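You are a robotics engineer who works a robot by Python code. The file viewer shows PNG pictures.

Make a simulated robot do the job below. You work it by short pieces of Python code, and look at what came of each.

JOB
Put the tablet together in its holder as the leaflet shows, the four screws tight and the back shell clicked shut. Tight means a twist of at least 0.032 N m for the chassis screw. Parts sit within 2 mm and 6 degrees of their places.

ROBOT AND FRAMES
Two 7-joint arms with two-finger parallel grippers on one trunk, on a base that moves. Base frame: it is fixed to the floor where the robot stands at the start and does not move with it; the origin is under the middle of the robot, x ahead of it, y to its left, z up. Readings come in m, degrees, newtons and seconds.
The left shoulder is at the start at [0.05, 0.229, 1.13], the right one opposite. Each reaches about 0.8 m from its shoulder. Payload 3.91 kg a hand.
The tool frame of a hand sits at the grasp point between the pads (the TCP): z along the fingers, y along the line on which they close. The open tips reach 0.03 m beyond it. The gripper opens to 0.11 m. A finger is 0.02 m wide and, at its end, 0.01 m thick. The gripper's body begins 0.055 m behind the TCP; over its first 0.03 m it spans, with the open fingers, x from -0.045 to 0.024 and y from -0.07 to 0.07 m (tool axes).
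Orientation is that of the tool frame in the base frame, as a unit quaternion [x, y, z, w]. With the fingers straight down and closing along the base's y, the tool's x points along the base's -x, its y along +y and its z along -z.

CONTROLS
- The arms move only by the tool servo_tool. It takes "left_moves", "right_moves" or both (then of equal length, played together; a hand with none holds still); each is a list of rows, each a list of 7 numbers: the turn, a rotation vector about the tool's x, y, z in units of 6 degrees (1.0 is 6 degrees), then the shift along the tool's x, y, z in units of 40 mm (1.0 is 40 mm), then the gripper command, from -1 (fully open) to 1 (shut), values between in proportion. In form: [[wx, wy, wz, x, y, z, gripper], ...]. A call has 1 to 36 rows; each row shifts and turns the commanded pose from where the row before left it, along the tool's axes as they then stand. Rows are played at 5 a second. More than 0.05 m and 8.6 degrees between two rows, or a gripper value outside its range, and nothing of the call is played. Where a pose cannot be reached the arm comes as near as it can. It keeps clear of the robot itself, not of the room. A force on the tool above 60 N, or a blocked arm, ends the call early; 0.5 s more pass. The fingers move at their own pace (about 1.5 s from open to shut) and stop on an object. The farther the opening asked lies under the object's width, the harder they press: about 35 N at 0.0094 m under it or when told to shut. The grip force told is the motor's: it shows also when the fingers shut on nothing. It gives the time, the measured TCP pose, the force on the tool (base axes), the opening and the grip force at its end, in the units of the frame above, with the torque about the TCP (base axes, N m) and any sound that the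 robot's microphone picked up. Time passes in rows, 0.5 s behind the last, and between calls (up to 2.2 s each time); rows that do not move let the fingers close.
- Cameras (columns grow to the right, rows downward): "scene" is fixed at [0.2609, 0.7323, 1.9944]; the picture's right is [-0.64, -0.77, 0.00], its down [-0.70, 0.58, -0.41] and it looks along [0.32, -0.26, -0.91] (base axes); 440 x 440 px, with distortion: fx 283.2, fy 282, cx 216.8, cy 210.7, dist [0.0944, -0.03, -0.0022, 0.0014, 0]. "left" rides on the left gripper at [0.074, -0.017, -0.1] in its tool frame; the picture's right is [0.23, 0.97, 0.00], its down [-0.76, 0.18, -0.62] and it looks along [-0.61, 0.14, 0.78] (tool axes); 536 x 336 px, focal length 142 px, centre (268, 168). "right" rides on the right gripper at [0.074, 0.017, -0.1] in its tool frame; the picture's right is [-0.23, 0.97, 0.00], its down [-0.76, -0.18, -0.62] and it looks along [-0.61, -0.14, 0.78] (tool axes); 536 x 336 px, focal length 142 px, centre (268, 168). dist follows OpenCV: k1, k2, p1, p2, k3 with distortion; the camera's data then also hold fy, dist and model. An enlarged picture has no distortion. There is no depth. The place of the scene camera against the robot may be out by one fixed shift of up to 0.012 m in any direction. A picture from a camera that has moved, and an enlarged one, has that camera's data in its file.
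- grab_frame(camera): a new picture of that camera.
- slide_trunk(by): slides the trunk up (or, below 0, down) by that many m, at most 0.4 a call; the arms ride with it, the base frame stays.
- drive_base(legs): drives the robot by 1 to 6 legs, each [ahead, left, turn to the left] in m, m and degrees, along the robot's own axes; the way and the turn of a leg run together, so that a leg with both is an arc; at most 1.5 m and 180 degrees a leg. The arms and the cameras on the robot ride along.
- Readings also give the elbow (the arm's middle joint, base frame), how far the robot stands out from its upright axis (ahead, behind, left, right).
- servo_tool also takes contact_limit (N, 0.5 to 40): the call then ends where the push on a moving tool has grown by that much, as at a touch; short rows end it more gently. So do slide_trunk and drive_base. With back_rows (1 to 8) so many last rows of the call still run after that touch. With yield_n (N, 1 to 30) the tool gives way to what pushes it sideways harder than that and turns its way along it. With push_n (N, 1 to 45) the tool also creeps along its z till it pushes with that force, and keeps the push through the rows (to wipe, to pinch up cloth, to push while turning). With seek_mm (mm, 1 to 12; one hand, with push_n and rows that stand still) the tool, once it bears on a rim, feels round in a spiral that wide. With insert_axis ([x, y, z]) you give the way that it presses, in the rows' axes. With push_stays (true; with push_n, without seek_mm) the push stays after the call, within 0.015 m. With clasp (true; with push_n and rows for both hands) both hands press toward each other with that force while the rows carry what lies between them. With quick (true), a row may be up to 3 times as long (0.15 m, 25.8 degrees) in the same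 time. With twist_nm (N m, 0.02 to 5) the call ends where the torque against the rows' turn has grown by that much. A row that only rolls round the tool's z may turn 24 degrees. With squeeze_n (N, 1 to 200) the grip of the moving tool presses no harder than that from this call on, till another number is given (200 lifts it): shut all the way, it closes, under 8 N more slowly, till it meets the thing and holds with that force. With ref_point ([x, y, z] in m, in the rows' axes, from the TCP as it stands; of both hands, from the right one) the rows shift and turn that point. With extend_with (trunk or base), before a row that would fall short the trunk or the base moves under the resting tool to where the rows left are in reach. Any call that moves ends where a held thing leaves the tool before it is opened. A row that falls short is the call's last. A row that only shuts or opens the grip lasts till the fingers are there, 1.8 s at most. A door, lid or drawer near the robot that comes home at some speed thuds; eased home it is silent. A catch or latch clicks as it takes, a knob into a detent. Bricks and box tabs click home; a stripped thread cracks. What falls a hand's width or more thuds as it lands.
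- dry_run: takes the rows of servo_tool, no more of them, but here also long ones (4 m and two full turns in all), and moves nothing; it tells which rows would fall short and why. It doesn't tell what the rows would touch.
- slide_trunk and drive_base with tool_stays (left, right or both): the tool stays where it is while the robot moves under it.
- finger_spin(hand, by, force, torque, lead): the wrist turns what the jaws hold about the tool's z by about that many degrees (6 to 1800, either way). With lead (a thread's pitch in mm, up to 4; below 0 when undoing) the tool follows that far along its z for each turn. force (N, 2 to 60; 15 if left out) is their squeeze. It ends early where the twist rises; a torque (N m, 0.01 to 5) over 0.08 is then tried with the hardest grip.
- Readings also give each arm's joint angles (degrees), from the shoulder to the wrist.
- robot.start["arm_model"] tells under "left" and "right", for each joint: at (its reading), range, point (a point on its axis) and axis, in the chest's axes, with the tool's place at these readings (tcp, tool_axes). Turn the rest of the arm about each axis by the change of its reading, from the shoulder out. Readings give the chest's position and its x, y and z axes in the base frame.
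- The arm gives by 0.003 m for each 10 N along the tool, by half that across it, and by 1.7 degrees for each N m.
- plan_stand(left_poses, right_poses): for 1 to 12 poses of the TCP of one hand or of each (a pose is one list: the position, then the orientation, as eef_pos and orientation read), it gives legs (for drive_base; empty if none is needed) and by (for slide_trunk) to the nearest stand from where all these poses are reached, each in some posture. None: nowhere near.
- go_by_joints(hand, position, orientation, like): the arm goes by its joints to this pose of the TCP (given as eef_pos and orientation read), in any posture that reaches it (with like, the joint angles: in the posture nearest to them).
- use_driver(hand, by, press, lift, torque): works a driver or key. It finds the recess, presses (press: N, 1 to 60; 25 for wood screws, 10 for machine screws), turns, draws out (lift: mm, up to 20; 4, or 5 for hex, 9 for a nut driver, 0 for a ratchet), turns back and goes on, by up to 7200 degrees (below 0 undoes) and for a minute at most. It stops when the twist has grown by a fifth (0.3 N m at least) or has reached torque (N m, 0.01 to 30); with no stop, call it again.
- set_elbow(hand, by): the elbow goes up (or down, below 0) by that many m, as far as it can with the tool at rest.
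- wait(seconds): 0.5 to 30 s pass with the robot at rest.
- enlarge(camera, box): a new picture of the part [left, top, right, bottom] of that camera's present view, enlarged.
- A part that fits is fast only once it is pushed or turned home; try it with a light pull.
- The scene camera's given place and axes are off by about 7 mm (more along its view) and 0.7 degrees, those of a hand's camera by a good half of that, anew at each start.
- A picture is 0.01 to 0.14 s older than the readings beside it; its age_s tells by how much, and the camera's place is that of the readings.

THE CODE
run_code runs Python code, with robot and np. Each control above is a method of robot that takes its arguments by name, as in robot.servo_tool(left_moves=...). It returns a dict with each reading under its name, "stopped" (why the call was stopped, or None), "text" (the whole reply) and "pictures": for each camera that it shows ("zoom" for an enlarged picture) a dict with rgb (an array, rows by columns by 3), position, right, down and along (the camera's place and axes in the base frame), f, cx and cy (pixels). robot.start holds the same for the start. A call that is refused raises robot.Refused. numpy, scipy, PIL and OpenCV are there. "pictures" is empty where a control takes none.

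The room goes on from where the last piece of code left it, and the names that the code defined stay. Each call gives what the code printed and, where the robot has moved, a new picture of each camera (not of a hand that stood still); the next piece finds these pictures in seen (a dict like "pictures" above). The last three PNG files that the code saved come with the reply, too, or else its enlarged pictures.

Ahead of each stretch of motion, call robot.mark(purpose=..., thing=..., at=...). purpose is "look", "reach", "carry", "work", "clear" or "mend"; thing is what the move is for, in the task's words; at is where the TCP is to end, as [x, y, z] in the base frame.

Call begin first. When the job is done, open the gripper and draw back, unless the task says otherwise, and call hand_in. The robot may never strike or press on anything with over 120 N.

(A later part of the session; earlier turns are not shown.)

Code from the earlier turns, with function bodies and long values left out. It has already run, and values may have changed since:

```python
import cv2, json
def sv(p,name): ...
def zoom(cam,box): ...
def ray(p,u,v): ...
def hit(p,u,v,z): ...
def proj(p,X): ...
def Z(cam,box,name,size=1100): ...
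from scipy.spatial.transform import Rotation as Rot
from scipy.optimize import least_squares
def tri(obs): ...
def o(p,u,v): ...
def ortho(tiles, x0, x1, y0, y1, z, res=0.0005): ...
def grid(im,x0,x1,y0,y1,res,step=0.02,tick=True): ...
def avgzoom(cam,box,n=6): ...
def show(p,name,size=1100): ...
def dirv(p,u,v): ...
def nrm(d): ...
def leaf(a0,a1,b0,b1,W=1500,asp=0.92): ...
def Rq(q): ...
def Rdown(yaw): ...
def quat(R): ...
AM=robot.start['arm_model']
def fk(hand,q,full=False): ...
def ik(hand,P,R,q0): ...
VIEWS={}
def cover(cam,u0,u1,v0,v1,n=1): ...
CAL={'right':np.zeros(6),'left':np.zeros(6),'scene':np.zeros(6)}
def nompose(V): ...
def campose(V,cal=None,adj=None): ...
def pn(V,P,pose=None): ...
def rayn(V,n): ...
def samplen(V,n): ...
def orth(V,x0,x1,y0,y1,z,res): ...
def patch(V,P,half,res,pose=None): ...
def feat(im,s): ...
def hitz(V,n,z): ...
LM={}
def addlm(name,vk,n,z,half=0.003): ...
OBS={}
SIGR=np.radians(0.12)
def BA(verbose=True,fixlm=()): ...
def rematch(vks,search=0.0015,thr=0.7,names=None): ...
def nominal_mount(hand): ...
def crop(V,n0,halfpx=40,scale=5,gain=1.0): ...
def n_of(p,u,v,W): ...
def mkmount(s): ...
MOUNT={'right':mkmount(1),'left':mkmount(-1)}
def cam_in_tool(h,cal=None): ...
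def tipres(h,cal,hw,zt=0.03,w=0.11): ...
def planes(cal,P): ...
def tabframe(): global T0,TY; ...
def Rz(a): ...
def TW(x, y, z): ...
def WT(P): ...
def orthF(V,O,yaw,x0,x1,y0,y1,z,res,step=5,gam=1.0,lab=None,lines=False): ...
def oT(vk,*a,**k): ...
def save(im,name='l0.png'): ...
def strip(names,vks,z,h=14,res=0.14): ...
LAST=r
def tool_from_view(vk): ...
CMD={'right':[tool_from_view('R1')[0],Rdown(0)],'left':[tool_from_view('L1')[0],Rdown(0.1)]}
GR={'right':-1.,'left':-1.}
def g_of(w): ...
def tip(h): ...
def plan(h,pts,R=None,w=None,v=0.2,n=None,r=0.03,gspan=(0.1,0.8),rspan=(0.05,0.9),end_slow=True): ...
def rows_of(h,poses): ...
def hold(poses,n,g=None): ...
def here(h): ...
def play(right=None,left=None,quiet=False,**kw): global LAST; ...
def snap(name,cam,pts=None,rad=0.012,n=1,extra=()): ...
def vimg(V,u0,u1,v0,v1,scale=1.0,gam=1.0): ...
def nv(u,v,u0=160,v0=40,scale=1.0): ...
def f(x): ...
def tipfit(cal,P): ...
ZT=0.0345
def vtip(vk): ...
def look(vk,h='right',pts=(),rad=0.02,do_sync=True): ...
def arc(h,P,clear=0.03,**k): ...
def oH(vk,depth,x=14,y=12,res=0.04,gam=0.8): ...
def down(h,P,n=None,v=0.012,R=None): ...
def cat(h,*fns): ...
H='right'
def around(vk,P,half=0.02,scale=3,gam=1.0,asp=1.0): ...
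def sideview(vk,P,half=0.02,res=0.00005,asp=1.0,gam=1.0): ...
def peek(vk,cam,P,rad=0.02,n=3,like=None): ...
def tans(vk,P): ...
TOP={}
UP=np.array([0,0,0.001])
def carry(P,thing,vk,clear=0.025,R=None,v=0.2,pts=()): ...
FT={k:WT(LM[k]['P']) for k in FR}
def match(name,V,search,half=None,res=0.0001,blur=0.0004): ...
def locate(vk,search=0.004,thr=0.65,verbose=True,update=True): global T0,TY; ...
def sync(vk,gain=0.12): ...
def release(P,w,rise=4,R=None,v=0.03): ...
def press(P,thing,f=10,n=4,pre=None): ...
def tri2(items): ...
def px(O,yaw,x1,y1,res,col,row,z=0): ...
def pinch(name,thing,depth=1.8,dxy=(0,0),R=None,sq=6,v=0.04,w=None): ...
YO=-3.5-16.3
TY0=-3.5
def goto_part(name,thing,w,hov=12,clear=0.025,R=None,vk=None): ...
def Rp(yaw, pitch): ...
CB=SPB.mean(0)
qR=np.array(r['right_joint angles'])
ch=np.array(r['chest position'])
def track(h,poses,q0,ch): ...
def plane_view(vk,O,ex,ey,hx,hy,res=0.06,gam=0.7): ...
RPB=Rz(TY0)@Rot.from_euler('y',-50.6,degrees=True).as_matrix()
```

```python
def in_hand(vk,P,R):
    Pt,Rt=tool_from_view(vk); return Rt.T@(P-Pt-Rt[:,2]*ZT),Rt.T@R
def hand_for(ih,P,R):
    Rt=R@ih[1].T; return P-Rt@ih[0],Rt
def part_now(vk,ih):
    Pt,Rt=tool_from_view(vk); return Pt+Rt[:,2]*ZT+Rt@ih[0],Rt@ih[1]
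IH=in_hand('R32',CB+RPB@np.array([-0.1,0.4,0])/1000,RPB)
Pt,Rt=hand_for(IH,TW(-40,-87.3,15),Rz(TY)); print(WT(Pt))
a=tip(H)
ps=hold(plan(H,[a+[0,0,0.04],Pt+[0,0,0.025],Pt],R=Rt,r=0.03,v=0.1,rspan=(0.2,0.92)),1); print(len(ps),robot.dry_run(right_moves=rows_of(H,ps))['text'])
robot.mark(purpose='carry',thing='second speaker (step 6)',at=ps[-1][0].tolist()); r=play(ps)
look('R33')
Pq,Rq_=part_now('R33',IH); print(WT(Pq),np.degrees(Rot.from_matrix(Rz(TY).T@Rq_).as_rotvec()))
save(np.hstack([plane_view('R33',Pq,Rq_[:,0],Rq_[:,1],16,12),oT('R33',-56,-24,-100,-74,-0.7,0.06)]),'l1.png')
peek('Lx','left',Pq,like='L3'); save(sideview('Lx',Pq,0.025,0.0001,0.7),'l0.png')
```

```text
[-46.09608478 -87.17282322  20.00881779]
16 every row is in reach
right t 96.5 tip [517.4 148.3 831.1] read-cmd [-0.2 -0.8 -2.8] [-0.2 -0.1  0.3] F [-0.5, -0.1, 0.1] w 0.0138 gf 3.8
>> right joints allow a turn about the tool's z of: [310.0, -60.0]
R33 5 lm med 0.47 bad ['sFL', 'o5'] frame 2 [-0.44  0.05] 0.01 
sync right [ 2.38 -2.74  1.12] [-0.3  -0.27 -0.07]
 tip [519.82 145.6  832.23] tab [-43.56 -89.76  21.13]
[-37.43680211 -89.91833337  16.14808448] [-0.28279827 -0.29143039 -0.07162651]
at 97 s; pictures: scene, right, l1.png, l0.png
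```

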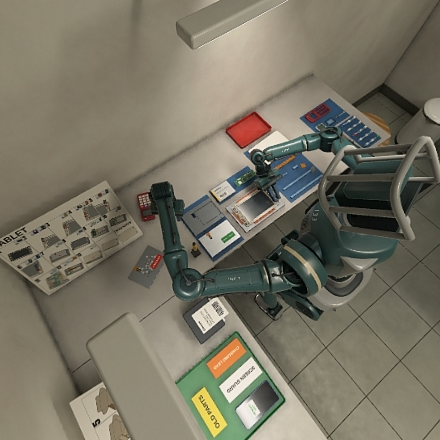

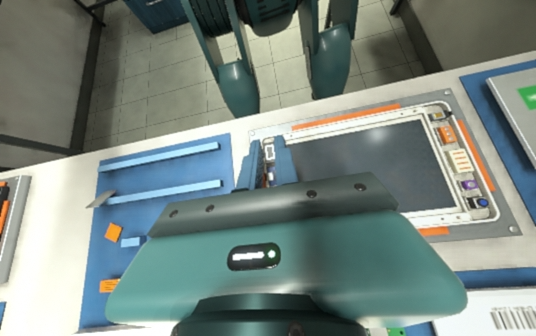

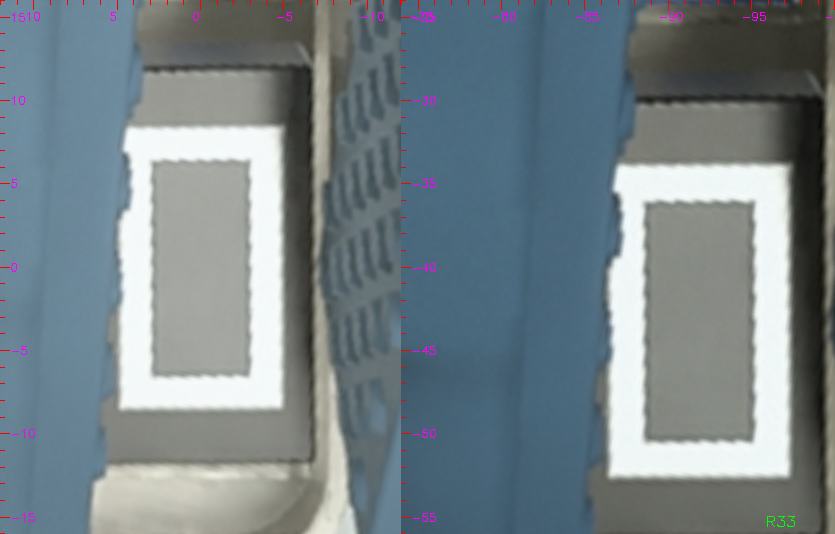

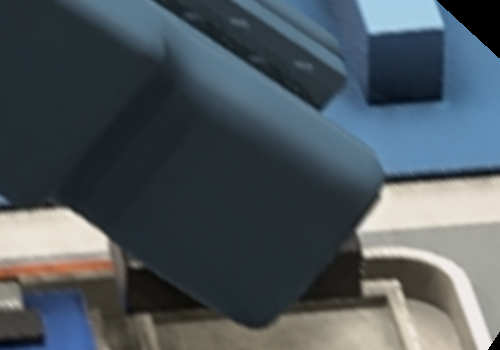

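```python
VIEWS['R33']['tiles']=cover('right',60,536,90,260)
VIEWS['R33']['adj']=np.zeros(6)
for k in LM:
    if not LM[k].get('gone'):
        m=match(k,VIEWS['R33'],0.005)
        if m: print(k,round(m[1],2),((m[2]-LM[k]['P'])[:2]*1000).round(1),end=' | ')
save(oT('R33',-85,70,-200,125,0,0.22,step=20))
```

```text
hFL 0.91 [-4.2  0.4] | hFR 0.48 [-4.2  0.8] | sFL 0.88 [-4.2  0.7] | sFR 0.54 [-1.7 -1.1] | sNR 0.54 [ 4.1 -3.9] | bFL 0.4 [-0.3  3.6] | bFR 0.56 [ 2.6 -2.1] | bNL 0.35 [3.  3.4] | o1 0.83 [-3.9  0.5] | o5 0.94 [-4.3  1.2] | o7 0.39 [ 2.2 -2.4] | o8 0.62 [ 0.3 -3.3] | d4 0.44 [1.5 0.9] | g1 0.9 [-3.2 -4.8] | g4 0.88 [-3.6 -4.7] | railB 0.94 [-4.5 -2.5] |
at 97 s; pictures: l0.png
```

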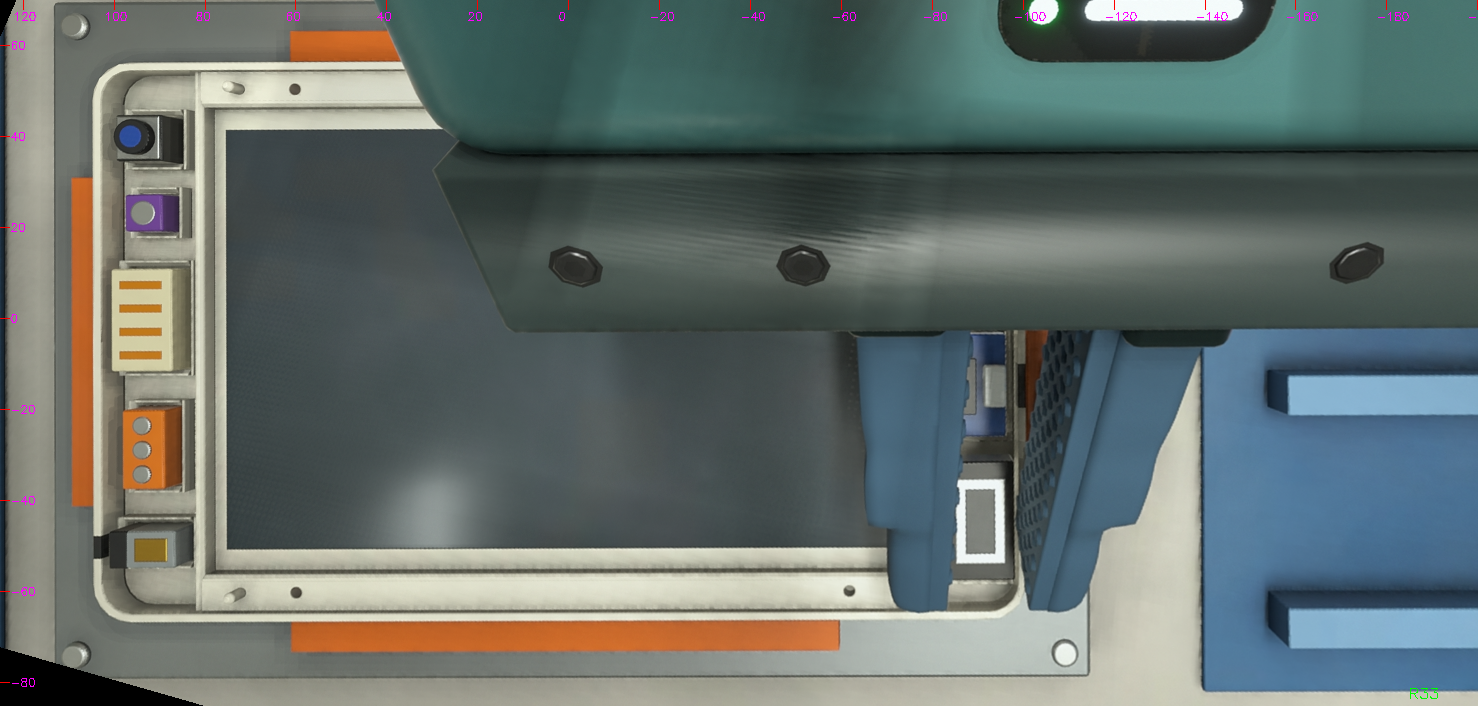

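```python
import re
def locate(vk,search=0.005,thr=0.65,verbose=True,update=True,sp=0.0015,keep=False):
    global T0,TY
    V=VIEWS[vk]; x=np.zeros(9)
    if keep: x[:6]=V['adj']
    V['adj']=x[:6].copy(); names=[k for k in LM if not LM[k].get('gone') and 'sd' in LM[k]]
    for it,sr in enumerate((search,0.0015)):
        ob=[]
        for k in names:
            m=match(k,V,sr); OBS.pop((k,vk),None)
            if m and m[1]>(thr+0.08 if it==0 else thr): ob.append((k,m[0]))
        if len(ob)<3: print('too few landmarks',len(ob)); return
        P0=np.array([LM[k]['P'] for k,n in ob]); N=np.array([n for k,n in ob]); fr=np.array([k in FT for k,n in ob])
        def f(a,raw=False,c2=4):
            P=P0.copy(); P[fr]=(P[fr]-T0)@Rz(np.degrees(a[8])).T+T0+[a[6],a[7],0]
            R,c=campose(V,None,a[:6]); dist=(P-c)@R[:,2]; rng=np.linalg.norm(P-c,axis=1)
            e=(pn(V,P,(R,c))-N)*(1700 if V['cam']=='scene' else 850); sg=np.sqrt(0.3**2+(0.0001*850*rng/dist**2)**2)[:,None]
            if raw: return e/sg
            e=e/sg; s=np.linalg.norm(e,axis=1,keepdims=True)+1e-9; e=e/s*np.sqrt(c2*np.log1p(s*s/c2))
            return np.r_[e.ravel(),a[:3]/SIGR,a[3:6]/sp,a[6:8]/0.0004,a[8]/0.003]
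        if it==0: x=least_squares(f,x,x_scale=1e-3,kwargs=dict(c2=200)).x
        s=least_squares(f,x,x_scale=1e-3); x=s.x; V['adj']=x[:6].copy()
    e=np.linalg.norm(f(x,True),axis=1)
    for (k,n),ee in zip(ob,e):
        if ee<3 and k not in FT: OBS[(k,vk)]=n
    V['fobs']={k:n for (k,n),ee in zip(ob,e) if k in FT}
    upd=update and fr.sum()>=4
    if verbose: print(vk,len(ob),'lm med',np.median(e).round(2),'bad',[k for (k,n),ee in zip(ob,e) if ee>=3],'adj',np.degrees(x[:3]).round(2),(x[3:6]*1000).round(1),'frame',fr.sum(),(x[6:8]*1000).round(2),np.degrees(x[8]).round(2),'updated' if upd else '')
    if upd:
        T0=T0+[x[6],x[7],0]; TY=TY+np.degrees(x[8])
        for k in FT: LM[k]['P']=TW(*FT[k])
    V['T']=(T0.copy(),TY)
locate('R33',search=0.008,sp=0.004)
sync('R33',0)
Pq,Rq_=part_now('R33',IH); print(WT(Pq),np.degrees(Rot.from_matrix(Rz(TY).T@Rq_).as_rotvec()))
save(oT('R33',-68,0,-110,-45,0,0.1,step=5))
```

```text
R33 18 lm med 0.98 bad ['o3', 'o4', 'o6'] adj [ 0.07 -0.13 -0.16] [ 3.9  0.9 -2.3] frame 5 [-0.08 -0.21] -0.0 updated
sync right [ 1.95  2.31 -4.55] [-0.01 -0.29  0.14]
[-35.5591497  -87.23266324  11.60107357] [-0.02596891 -0.3283627   0.13586043]
at 97 s; pictures: l0.png
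```

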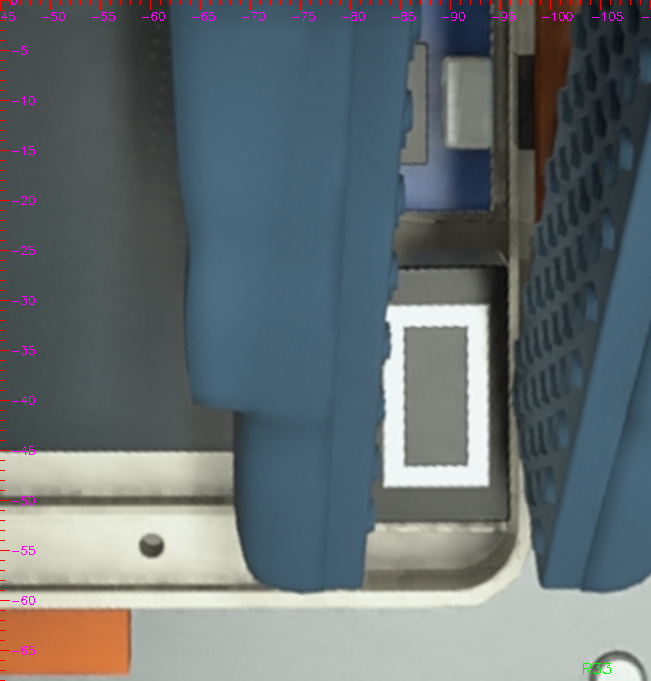

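```python
WOFF=np.array([0,0,0.0045])
tips={h:tip(h) for h in CMD}
Rs_=nompose(VIEWS['S0'])[0]
def nompose(V):
    p=V['tiles'][0]; R=np.stack([p['right'],p['down'],p['along']],1); U,_,Vt=np.linalg.svd(R); return U@Vt,p['position']-WOFF
for h in('right','left'): CAL[h][3:]+=MOUNT[h][0].T@np.array([0,0,-0.0045])
CAL['scene'][3:]+=Rs_.T@WOFF
ZT=0.030
for h in CMD: CMD[h][0]=tips[h]-CMD[h][1][:,2]*ZT
def play(right=None,left=None,quiet=False,**kw):
    global LAST
    a={}
    for h,ps in (('right',right),('left',left)):
        if ps is not None: a[h+'_moves']=rows_of(h,ps)
    r=robot.servo_tool(**a,**kw); LAST=r
    for h,ps in (('right',right),('left',left)):
        if ps is None: continue
        CMD[h]=[ps[-1][0].copy(),ps[-1][1].copy()]; GR[h]=ps[-1][2]
        e=(np.array(r[h+'_eef_pos'])-WOFF-CMD[h][0])*1000; er=np.degrees(Rot.from_matrix(Rq(r[h+'_orientation'])@CMD[h][1].T).as_rotvec())
        if not quiet: print(h,'t',r['time'],'tip',(tip(h)*1000).round(1),'read-cmd',e.round(1),er.round(1),'F',r[h+'_wrist_force'],'T',r[h+'_torque'],'w',r[h+'_width'],'gf',r[h+'_grasp_force'])
    say(r); return r
def say(r):
    known=('time','left_','right_','trunk','robot x','stands','chest','left joints allow','right joints allow')
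    for l in r['text'].split('\n'):
        if not l.startswith(known): print('>>',l)
def mark(purpose,thing,ps): robot.mark(purpose=purpose,thing=thing,at=(ps[-1][0]+WOFF).round(4).tolist())
locate('R33'); sync('R33',0)
print(in_hand('R32',CB+RPB@np.array([-0.1,0.4,0])/1000,RPB)[0],IH[0])
Pq,Rq_=part_now('R33',IH); print(WT(Pq))
Pt,Rt=hand_for(IH,TW(-40,-87.0,7.2),Rz(TY))
ps=hold(plan(H,[Pt+[0,0,0.002],Pt],R=Rt,r=0.004,v=0.02),1); mark('carry','second speaker (step 6)',ps); r=play(ps)
def snap_full(name,cam,u0=60,u1=536,v0=60,v1=260):
    V=dict(cam=cam,tiles=cover(cam,u0,u1,v0,v1)); VIEWS[name]=V; return V
snap_full('R34','right',v0=90); locate('R34'); sync('R34',0)
Pq,Rq_=part_now('R34',IH); print(WT(Pq))
save(np.hstack([plane_view('R34',Pq,Rq_[:,0],Rq_[:,1],16,12),oT('R34',-56,-24,-100,-74,-0.7,0.06)]),'l1.png')
```

```text
R33 18 lm med 0.99 bad ['o3', 'o4', 'o6'] adj [ 0.07 -0.13 -0.16] [ 0.5  1.1 -0.7] frame 5 [-0.01 -0.01] -0.0 updated
sync right [-0.   -0.01 -0.  ] [-0.01 -0.3   0.14]
[-0.0077394  -0.0001378  -0.00152276] [-0.00774123 -0.00014591 -0.00152276]
[-35.55559714 -87.22791503  11.59704425]
right t 97.4 tip [517.4 148.4 823.3] read-cmd [-1.5 -1.2  0.3] [-0.2 -0.1  0.3] F [0.6, -0.1, -0.6] T [0.01, 0.01, -0.03] w 0.0138 gf 3.7
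R34 17 lm med 0.99 bad ['o3', 'o4', 'o6'] adj [ 0.01 -0.17 -0.07] [ 0.8 -0.   0.7] frame 5 [ 0.02 -0.11] 0.01 updated
sync right [-0.2  -0.52  0.7 ] [-0.06 -0.45  0.18]
[-40.17632779 -87.39548412   7.94707068]
at 97 s; pictures: scene, right, l1.png
```

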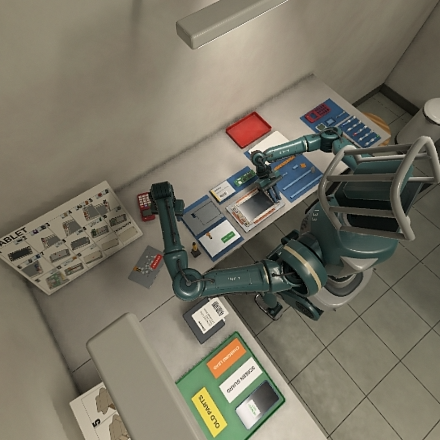

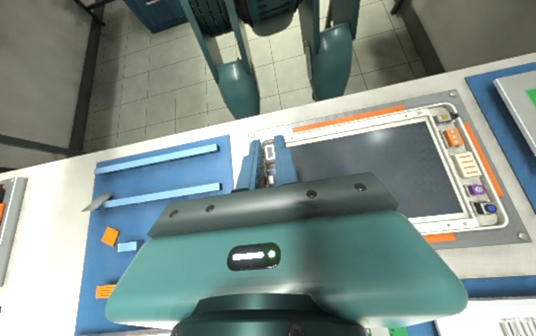

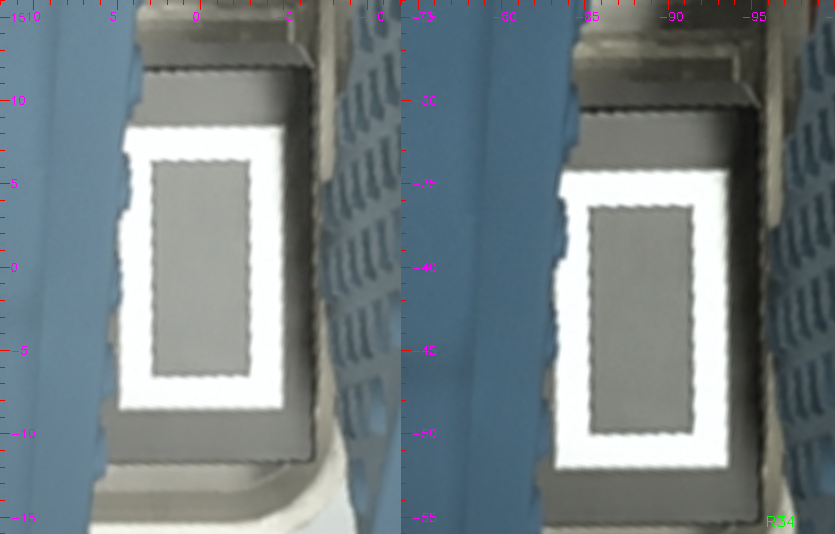

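```python
Pt=tip(H)+Rz(TY)@np.array([0.15,0.3,-1.9])/1000
ps=cat(H,lambda:hold(plan(H,[Pt],n=2),1),lambda:hold(here(H),2,g_of(0.0185))[1:],lambda:plan(H,[Pt+6*UP],n=2))
r=play(ps)
snap_full('R35','right',v0=90); locate('R35'); sync('R35',0)
save(oT('R35',-58,4,-102,-72,2.4,0.08),'l1.png'); print(tans('R35',TW(-40,-87,2)))
```

```text
right t 99.3 tip [517.3 148.2 828.1] read-cmd [0.8 0.6 0. ] [0.4 0.2 0.1] F [0.7, -0.2, -0.7] T [0.02, 0.01, -0.02] w 0.0185 gf 0.2
R35 19 lm med 0.98 bad ['o3', 'o4', 'o6'] adj [ 0.06 -0.19 -0.12] [ 0.6 -0.5  2.1] frame 5 [-0.07  0.13] -0.03 updated
sync right [0.46 0.55 0.1 ] [0.29 0.07 0.14]
[-0.33 -0.1 ]
at 99 s; pictures: scene, right, l1.png
```

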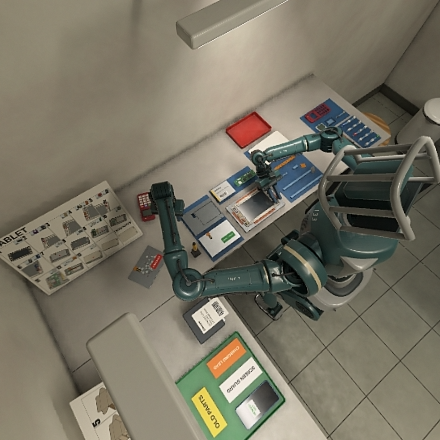

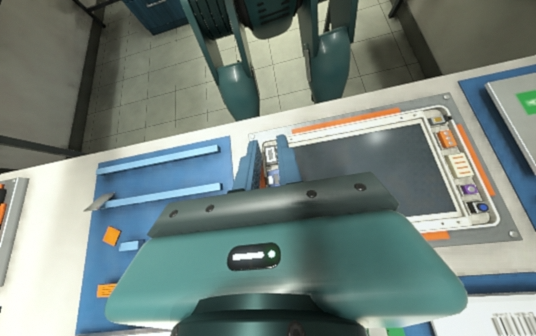

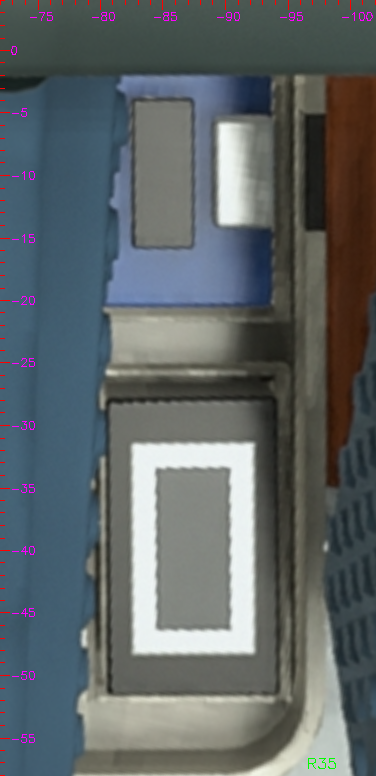

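```python
ps=hold(plan(H,[TW(-35,-87,26),TW(-10,-86.5,20),TW(-10,-86.5,7)],R=Rdown(TY),w=0.0,r=0.012,rspan=(0.0,0.8),v=0.06),1)
mark('work','blue charging board (step 6)',ps); play(ps)
look('R36')
r=play(here(H)*6,push_n=14)
look('R37')
save(np.zeros((8,8,3),np.uint8))
```

```text
right t 102.6 tip [553.3 146.6 818.1] read-cmd [-1.1 -1.4 -0.1] [0.1 0.2 0.1] F [0.0, 0.4, -0.1] T [-0.03, -0.01, 0.01] w 0.0 gf 14.1
R36 25 lm med 0.79 bad ['o3', 'o6'] adj [-0.09 -0.1   0.05] [-0.   0.6 -0. ] frame 7 [-0.05 -0.08] 0.05 updated
sync right [-0.83 -0.37 -0.12] [0.04 0.05 0.07]
 tip [552.52 146.23 817.98] tab [-10.83 -86.83   6.88]
right t 104.0 tip [552.5 146.2 818. ] read-cmd [-1.3  0.4 -4. ] [0.1 0.1 0.1] F [-1.1, -2.8, 12.3] T [-0.06, 0.01, -0.02] w 0.0 gf 14.8
>> heard: snap
R37 26 lm med 1.03 bad ['mL2', 'sFR', 'o3', 'o6'] adj [ 0.07 -0.08  0.07] [-0.5  1.1  0.1] frame 7 [0.06 0.13] 0.02 updated
sync right [-0.02  0.1  -3.44] [ 0.02 -0.11  0.09]
 tip [552.5  146.33 814.54] tab [-10.95 -86.85   3.44]
at 104 s; pictures: scene, right, l0.png
```

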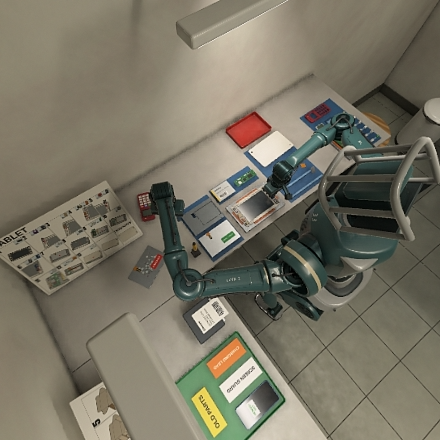

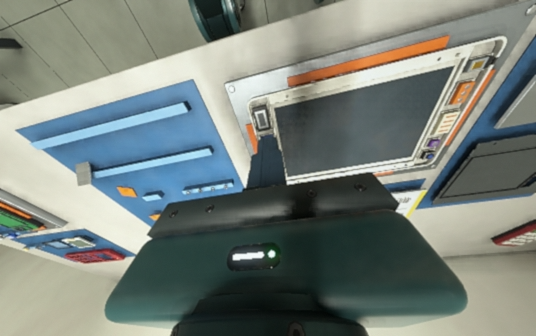

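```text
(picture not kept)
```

```python
def match_at(Vr,Pr,yr,V,P,yw,half,search=0.0025,res=0.00008,blur=0.0003,hy=None):
    def pt(V,P,yaw,hx,hy):
        kx=np.arange(-int(round(hx/res)),int(round(hx/res))+1)*res; ky=np.arange(-int(round(hy/res)),int(round(hy/res))+1)*res
        X,Y=np.meshgrid(-kx,-ky,indexing='ij'); return samplen(V,pn(V,np.stack([X,Y,0*X],-1)@Rz(yaw).T+P))
    hy=hy or half; k=int(round(search/res))
    T,m1=pt(Vr,Pr,yr,half,hy); I,m2=pt(V,P,yw,half+k*res,hy+k*res)
    if m2.mean()<0.9: return None
    s=cv2.matchTemplate(feat(I,blur/res),feat(T,blur/res),cv2.TM_CCOEFF_NORMED); i,j=np.unravel_index(s.argmax(),s.shape)
    if i in(0,s.shape[0]-1) or j in(0,s.shape[1]-1): return None
    di=(s[i-1,j]-s[i+1,j])/(2*(s[i-1,j]-2*s[i,j]+s[i+1,j])); dj=(s[i,j-1]-s[i,j+1])/(2*(s[i,j-1]-2*s[i,j]+s[i,j+1]))
    return P-Rz(yw)@np.array([(i+di-k)*res,(j+dj-k)*res,0]),float(s[i,j])
def trifeat(ref,Pr,yr,vks,P,yw,half,hy=None,thr=0.6):
    for it in range(2):
        ms=[(v,match_at(VIEWS[ref],Pr,yr,VIEWS[v],P,yw,half,hy=hy)) for v in vks]
        ms=[(v,m[0]) for v,m in ms if m and m[1]>thr]
        if len(ms)<2: return P*np.nan,[],[]
        P,e=tri2(ms)
    return P,e,[v for v,m in ms]
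snap('L4','left',[TW(x,y,0) for x in(-40,0,40) for y in(91,-87)]); locate('L4',update=False)
snap_full('R37b','right',u0=380,v0=0,v1=180)['adj']=VIEWS['R37']['adj']
TOP['purple']=LM['purple']['P']+Rz(TY0)@np.array([.25,.15,-0.3])/1000
for nm,pk_,hf,hy,off in [('purple',(28,91),.0033,None,0),('cam',(44,91),.003,None,1.7),('card',(5,91),.0095,.0055,0),('orange',(-23,91),.0075,.003,0),('jack',(-44,91),.0033,.0055,0)]:
    yr=YO if nm=='orange' else TY0; Pr=TOP[nm]+off*UP
    A,e1,v1=trifeat('R2',Pr,yr,['R2','R1','R0','L1','L0','S0'],Pr,yr,hf,hy)
    B,e2,v2=trifeat('R2',A,yr,['R35','R37b','L4'],TW(*pk_,2.4+off),TY,hf,hy)
    print(nm,'before z',round(A[2]*1000,2),e1,'now',WT(B).round(2),e2,v2,'bottom if rail 807.1:',round(WT(B)[2]-(A[2]*1000-(797.2 if nm=='orange' else 807.1)),2))
save(sideview('R37b',TW(0,91,0),0.062,0.00009,0.3),'l0.png')
```

```text
L4 36 lm med 0.54 bad ['g4'] adj [-0.03  0.04 -0.11] [ 1.4  0.2 -0.1] frame 7 [0.04 0.11] 0.01 
purple before z 811.89 [0.03, 0.07, 0.05, 0.06, 0.01, 0.16] now [27.58 90.78  2.18] [0.05, 0.05, 0.05] ['R35', 'R37b', 'L4'] bottom if rail 807.1: -2.61
cam before z 814.01 [0.03, 0.16, 0.06] now [nan nan nan] [] [] bottom if rail 807.1: nan
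card before z 812.13 [0.01, 0.01, 0.08, 0.07] now [ 4.72 91.28  2.27] [0.03, 0.04, 0.05] ['R35', 'R37b', 'L4'] bottom if rail 807.1: -2.76
orange before z 802.12 [0.04, 0.05, 0.12, 0.06, 0.18] now [-23.6   91.14   2.43] [0.04, 0.05, 0.08] ['R35', 'R37b', 'L4'] bottom if rail 807.1: -2.49
jack before z 812.53 [0.05, 0.1, 0.06, 0.19, 0.26] now [-44.34  90.88   2.67] [0.03, 0.02, 0.03] ['R35', 'R37b', 'L4'] bottom if rail 807.1: -2.75
at 104 s; pictures: l0.png
```

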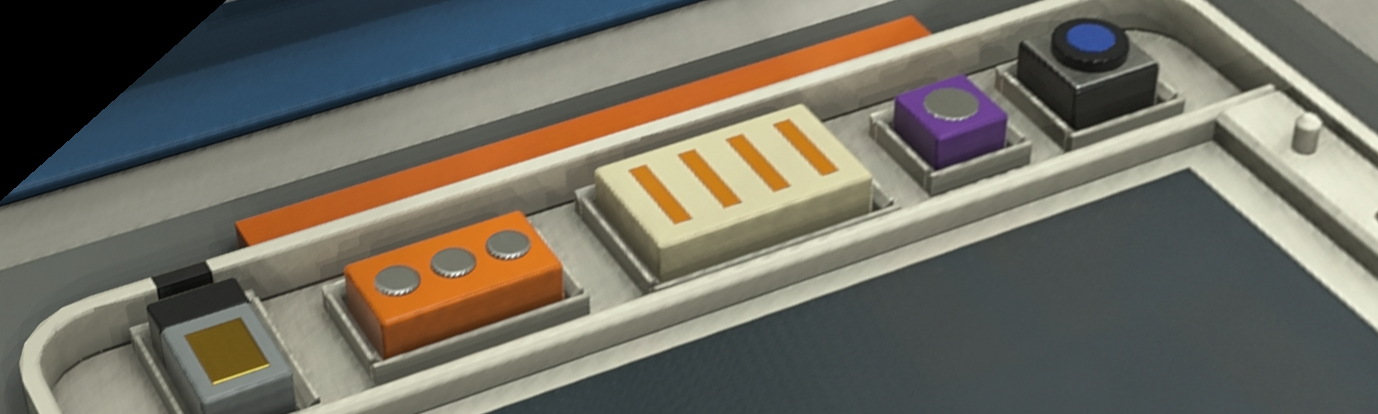

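```python
Pc=np.array([0.708,0.59,0.815])
peek('Lx','left',Pc,0.03,like='L4'); peek('Sx','scene',Pc,n=6)
print([ (v,tans(v,Pc)) for v in('Lx','R14','R17','L1','R1')])
VIEWS['R37c']=dict(VIEWS['R37']); 
ims=[sideview(v,Pc,0.03,0.00013,1.2) for v in('Lx','L1','R1','Sx')]
save(np.hstack(ims),'l0.png')
```

```text
[('Lx', array([ 0.29, -0.11])), ('R14', array([1.29, 1.77])), ('R17', array([1.65, 1.77])), ('L1', array([0.5, 0.5])), ('R1', array([0.37, 1.22]))]
at 104 s; pictures: l0.png
```

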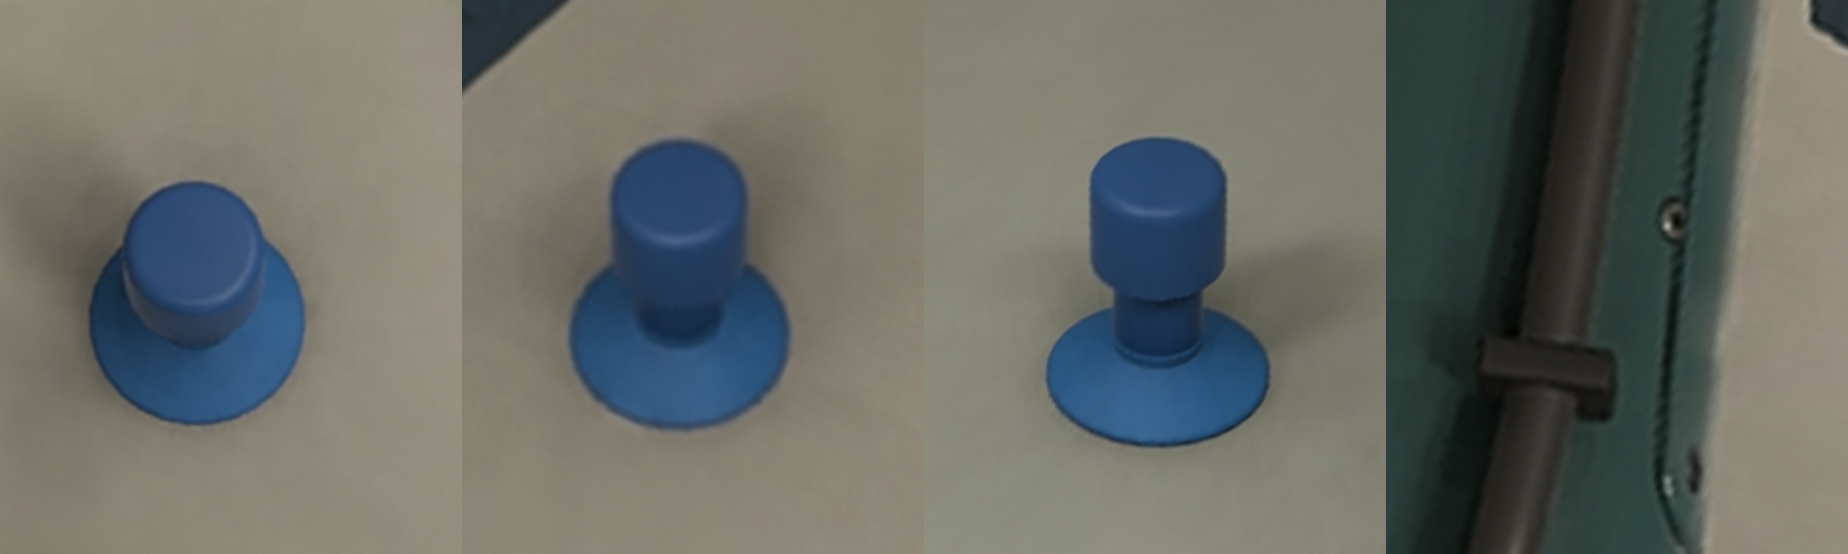

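```python
def svpt(vk,P,half,res,asp,col,row):
    R,c=campose(VIEWS[vk]); d=(P-c)/np.linalg.norm(P-c); rt=np.cross(d,[0,0,1.]); rt/=np.linalg.norm(rt); dn=np.cross(d,rt)
    return P+(-half+col*res)*rt+(-half*asp+row*res)*dn
CUPT,e=tri2([(v,svpt(v,Pc,.03,.00013,1.2,*q)) for v,q in(('Lx',(194,245)),('L1',(217,192)),('R1',(234,177)))]); print(CUPT*1000,e)
CUPB,e=tri2([(v,svpt(v,Pc,.03,.00013,1.2,*q)) for v,q in(('Lx',(197,320)),('L1',(218,337)),('R1',(234,376)))]); print(CUPB*1000,e)
print({k:(LM[k]['P']*1000).round(1) for k in('d1','d2','d3','d4','c1','c2','c3','c4','c5','c6','p1','p2','p3','mL1','mL4','f1','f2','g1')})
# display corners
Od=np.array([0.5605,0.4615,LM['d2']['P'][2]])
def corners(vks,O,yaw,hx,hy,w=6,res=0.05):
    return np.vstack([np.hstack([orthF(VIEWS[v],O,yaw,sx*hx-w,sx*hx+w,sy*hy-w,sy*hy+w,0,res,step=2,lab=v) for sx,sy in((1,1),(1,-1),(-1,1),(-1,-1))]) for v in vks])
snap_full('L5','left',u0=40,u1=300,v0=0,v1=200)['adj']=VIEWS['L4']['adj']
save(corners(['L5','L1','S0'],Od,TY0,50,78.5))
```

```text
[710.03212358 594.11057303 827.85353866] [0.02, 0.03, 0.06]
[710.05661448 594.20609301 794.58720474] [0.02, 0.09, 0.04]
{'d1': array([549.4, 460.8, 810.1]), 'd2': array([545.5, 398.1, 810. ]), 'd3': array([524.8, 462.3, 810. ]), 'd4': array([521. , 399.7, 810.1]), 'c1': array([743.2, 518.3, 807.4]), 'c2': array([742.6, 506.5, 807.4]), 'c3': array([734.9, 386.4, 807.4]), 'c4': array([634.2, 525.5, 807.4]), 'c5': array([633.5, 513.2, 807.4]), 'c6': array([625.8, 393.2, 807.3]), 'p1': array([711.1, 224.9, 807.4]), 'p2': array([699.4, 225.4, 807.5]), 'p3': array([692.6, 132. , 808.1]), 'mL1': array([774. , 533. , 795.8]), 'mL4': array([484.9, 379.9, 795.6]), 'f1': array([656.1,  38.5, 806.6]), 'f2': array([ 647.5, -101. ,  806.9]), 'g1': array([592.5, -91.8, 798.3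])}
at 104 s; pictures: l0.png
```

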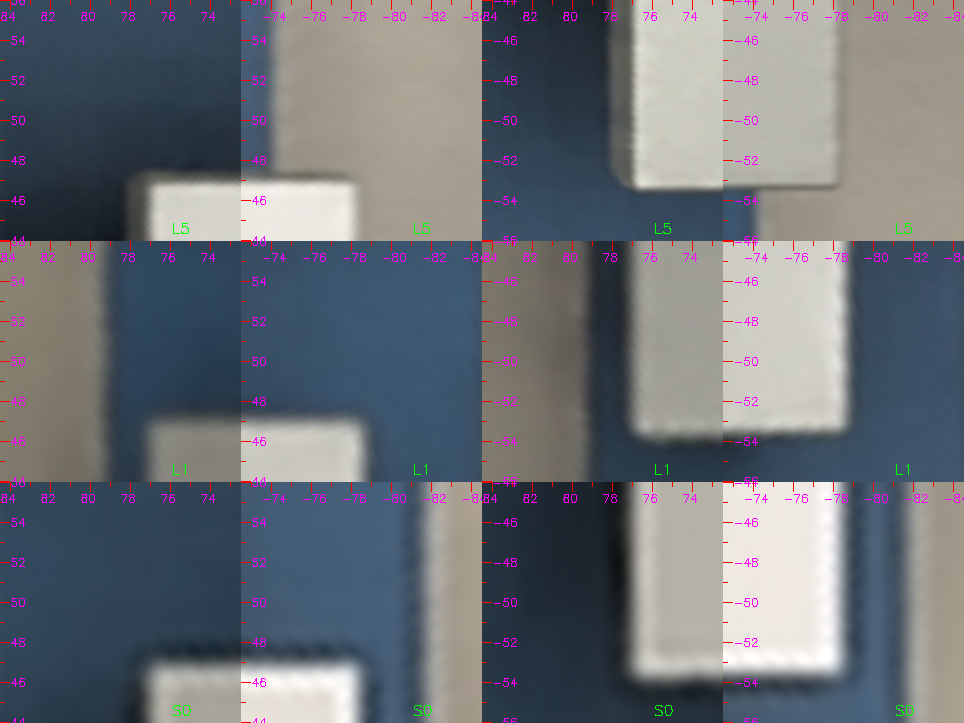

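```python
DISP=Od+Rz(TY0)@np.array([-3.2,-0.75,0])/1000
CMD['right'][0]=CMD['right'][0]-[0,0,0.004]
pL=plan('left',[CUPT+[0,0,0.07],CUPT+[0,0,0.012]],R=Rdown(TY0),w=0.03,r=0.04,v=0.12,rspan=(0,0.7))
a=tip('right'); pR=plan('right',[a+[0,0,0.05],[0.60,0.0,0.87]],R=Rdown(TY0),w=0.014,n=len(pL),r=0.03,gspan=(0.4,0.9))
mark('reach','suction lifter',pL); r=play(hold(pR,1),hold(pL,1))
look('L6','left',pts=[CUPT]); look('R38','right',pts=[TW(x,y,0) for x in(-45,0,45) for y in(-87,-60,60,90)])
save(np.hstack([orthF(VIEWS['L6'],CUPT,TY0,-22,16,-18,18,-0.5,0.08)]),'l0.png')
save(sideview('R38',TW(0,-87,0),0.062,0.00009,0.3),'l1.png')
```

```text
right t 107.4 tip [600.   0. 870.] read-cmd [ 0.9  0.3 -1.5] [0.2 0.2 0.2] F [-0.7, -0.1, -0.3] T [-0.01, 0.02, 0.01] w 0.0136 gf 0.1
left t 107.4 tip [710.  594.1 839.9] read-cmd [-1.4 -1.3 -1.8] [ 0.5 -0.1 -0.4] F [0.8, 0.0, 0.8] T [0.03, -0.02, 0.0] w 0.0303 gf 0.0
L6 8 lm med 0.52 bad ['mM3'] adj [-0.03  0.06 -0.01] [ 1.  -1.5  0.5] frame 0 [0. 0.] 0.0 
sync left [ 0.32 -0.31 -0.35] [ 0.39 -0.04 -0.56]
 tip [710.35 593.8  839.51] tab [119.65 369.31  28.41]
R38 19 lm med 0.98 bad ['mM4', 'o7', 'p3'] adj [-0.1   0.09 -0.04] [-1.3  1.2  1. ] frame 3 [0.13 0.17] -0.06 
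sync right [ 0.41  0.42 -1.58] [0.15 0.16 0.1 ]
 tip [6.0041e+02 4.2000e-01 8.6842e+02] tab [  45.67 -229.62   57.32]
at 107 s; pictures: scene, right, left, l0.png, l1.png
```

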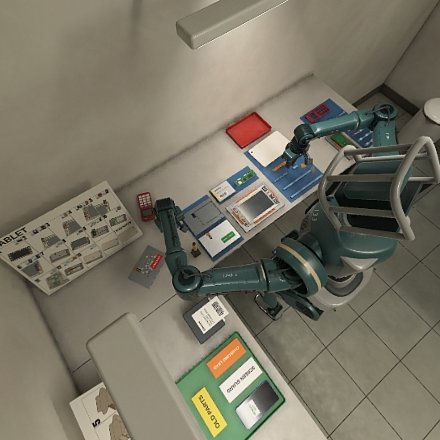

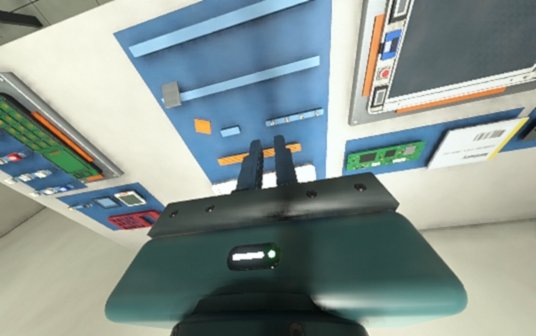

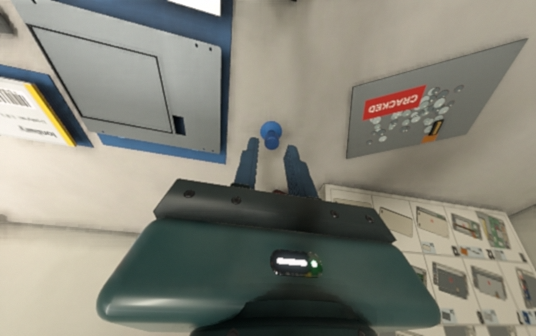

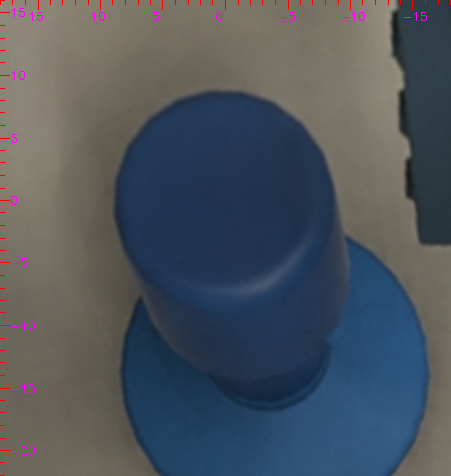

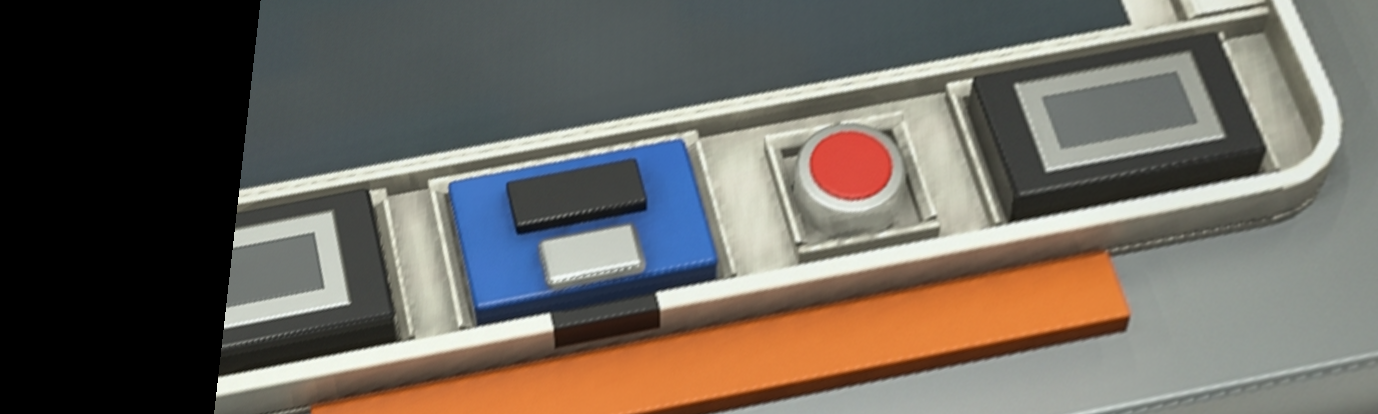

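```python
sync('L6',0.65); H='left'
G=np.array([CUPT[0]+0.0002,CUPT[1],0.8115])
ps=hold(hold(plan(H,[G],R=Rdown(TY0),v=0.06),1),1,1.0); mark('reach','suction lifter',ps); r=play(left=ps,squeeze_n=25)
look('L7','left',pts=[CUPT])
save(around('L7',CUPB+[0,0,.015],0.025,2))
```

```text
sync left [0. 0. 0.] [ 0.35 -0.04 -0.49]
left t 109.4 tip [710.2 594.1 811.5] read-cmd [-1.6  0.5  0.1] [ 0.  -0.   0.1] F [0.9, -0.4, 0.2] T [-0.02, 0.0, -0.02] w 0.0167 gf 23.5
L7 7 lm med 0.81 bad [] adj [ 0.02  0.03 -0.13] [ 0.2 -0.2  0.7] frame 0 [0. 0.] 0.0 
sync left [-0.58  0.2   0.42] [ 0.05 -0.05 -0.01]
 tip [709.65 594.31 811.92] tab [118.92 369.78   0.82]
at 109 s; pictures: scene, left, l0.png
```

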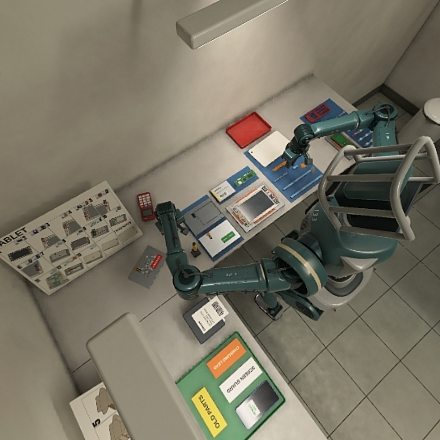

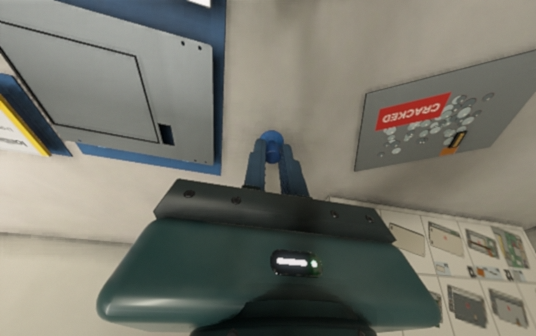

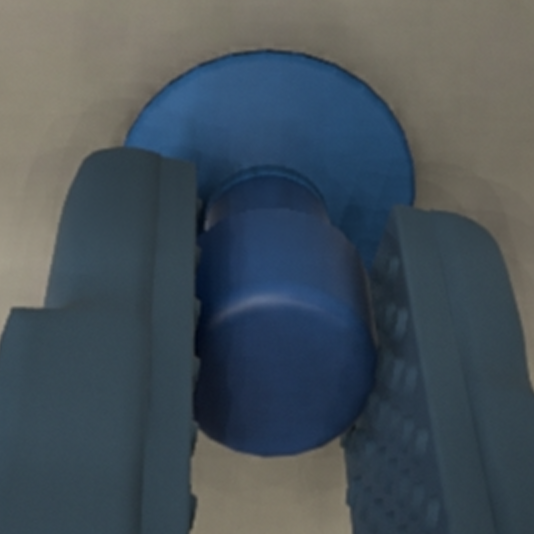

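```python
CUPD=0.81192-0.7946
Pd=np.array([0.575,0.583,0.87])
peek('Sx','scene',Pd,n=4)
print([(v,tans(v,Pd)) for v in('L5','L1','S0','R14')])
save(np.hstack([sideview(v,Pd,0.035,0.0002,2.4) for v in('L5','L1','S0','Sx')]),'l0.png')
```

```text
[('L5', array([-0.21, -0.2 ])), ('L1', array([0.2 , 0.53])), ('S0', array([ 0.28, -0.12])), ('R14', array([0.61, 2.69]))]
at 109 s; pictures: l0.png
```

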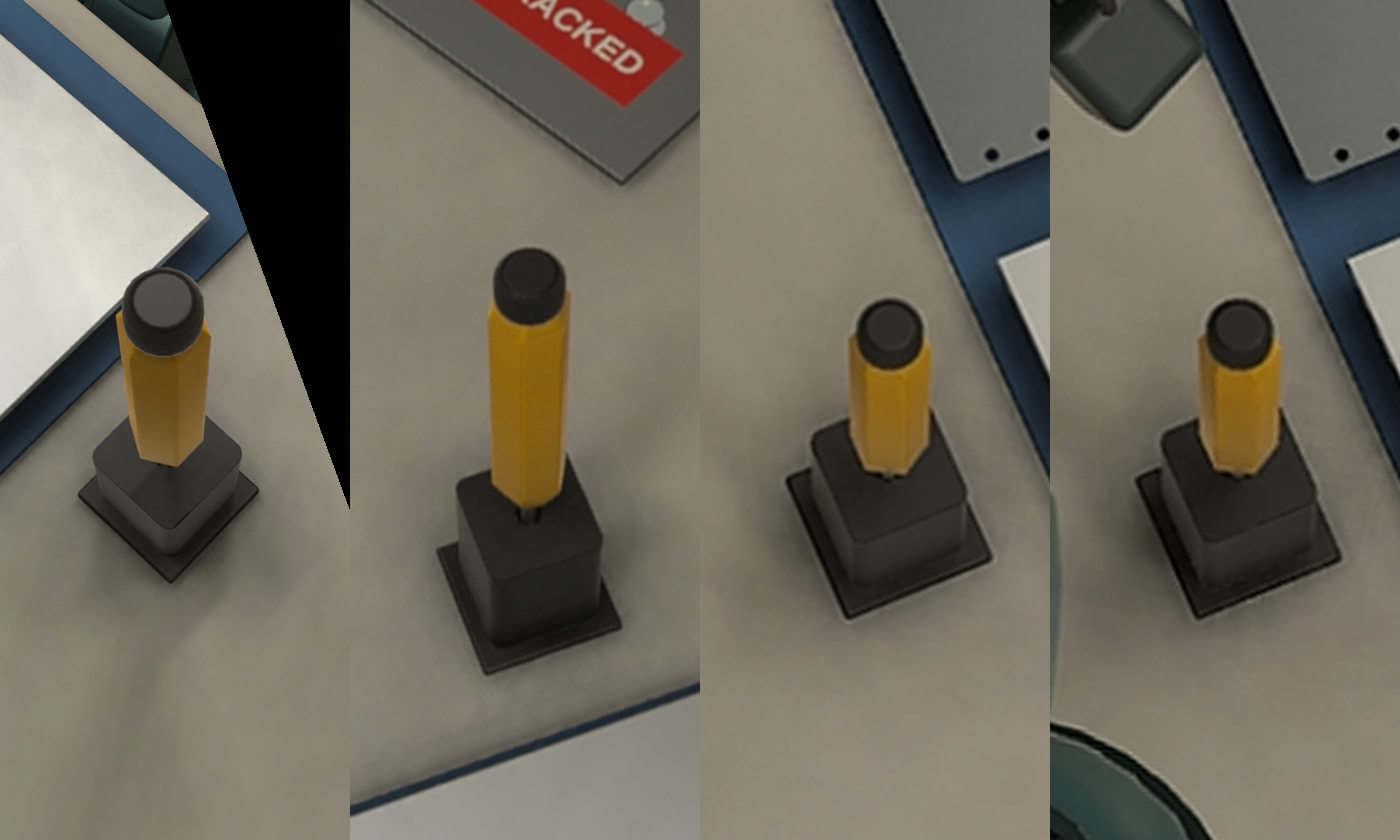

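```python
DRVT,e=tri2([(v,svpt(v,Pd,.035,.0002,2.4,*q)) for v,q in(('L5',(162,297)),('L1',(179,272)),('S0',(190,325)))]); print(DRVT*1000,e)
a=tip(H); ps=down(H,a+6*UP,n=3); mark('carry','suction lifter',[(DISP+[0,0,CUPD+0.038],0,0)]); r=play(left=ps,contact_limit=8)
if not r['stopped']:
    Pt=DISP+[0,0,CUPD+0.008]
    ps=hold(plan(H,[[0.705,0.585,0.858],[0.66,0.48,0.862],Pt+[0,0,0.02],Pt],R=Rdown(TY0),r=0.04,v=0.18),1); r=play(left=ps)
    snap_full('L8','left',60,480,0,200); locate('L8'); sync('L8')
    save(orthF(VIEWS['L8'],DISP,TY0,-60,60,-90,90,0,0.2,step=10))
```

```text
[574.3261319  579.79366089 928.16510147] [0.04, 0.1, 0.34]
left t 110.4 tip [709.7 594.3 817.9] read-cmd [-0.7 -0.6 -0.4] [-0.  -0.1  0.1] F [-0.1, 1.1, 0.2] T [-0.01, 0.01, -0.02] w 0.0165 gf 23.9
left t 113.1 tip [557.3 460.9 835.3] read-cmd [-0.6  0.3  0.4] [-0.2  0.1 -0.1] F [0.4, -0.5, -0.1] T [-0.05, -0.02, -0.02] w 0.0165 gf 23.5
L8 17 lm med 0.78 bad ['o1', 'o5'] adj [-0.04  0.04 -0.05] [ 0.2 -0.3  0.8] frame 3 [0.13 0.13] -0.05 
sync left [0.12 0.3  0.56] [-0.28  0.06 -0.08]
at 113 s; pictures: scene, left, l0.png
```

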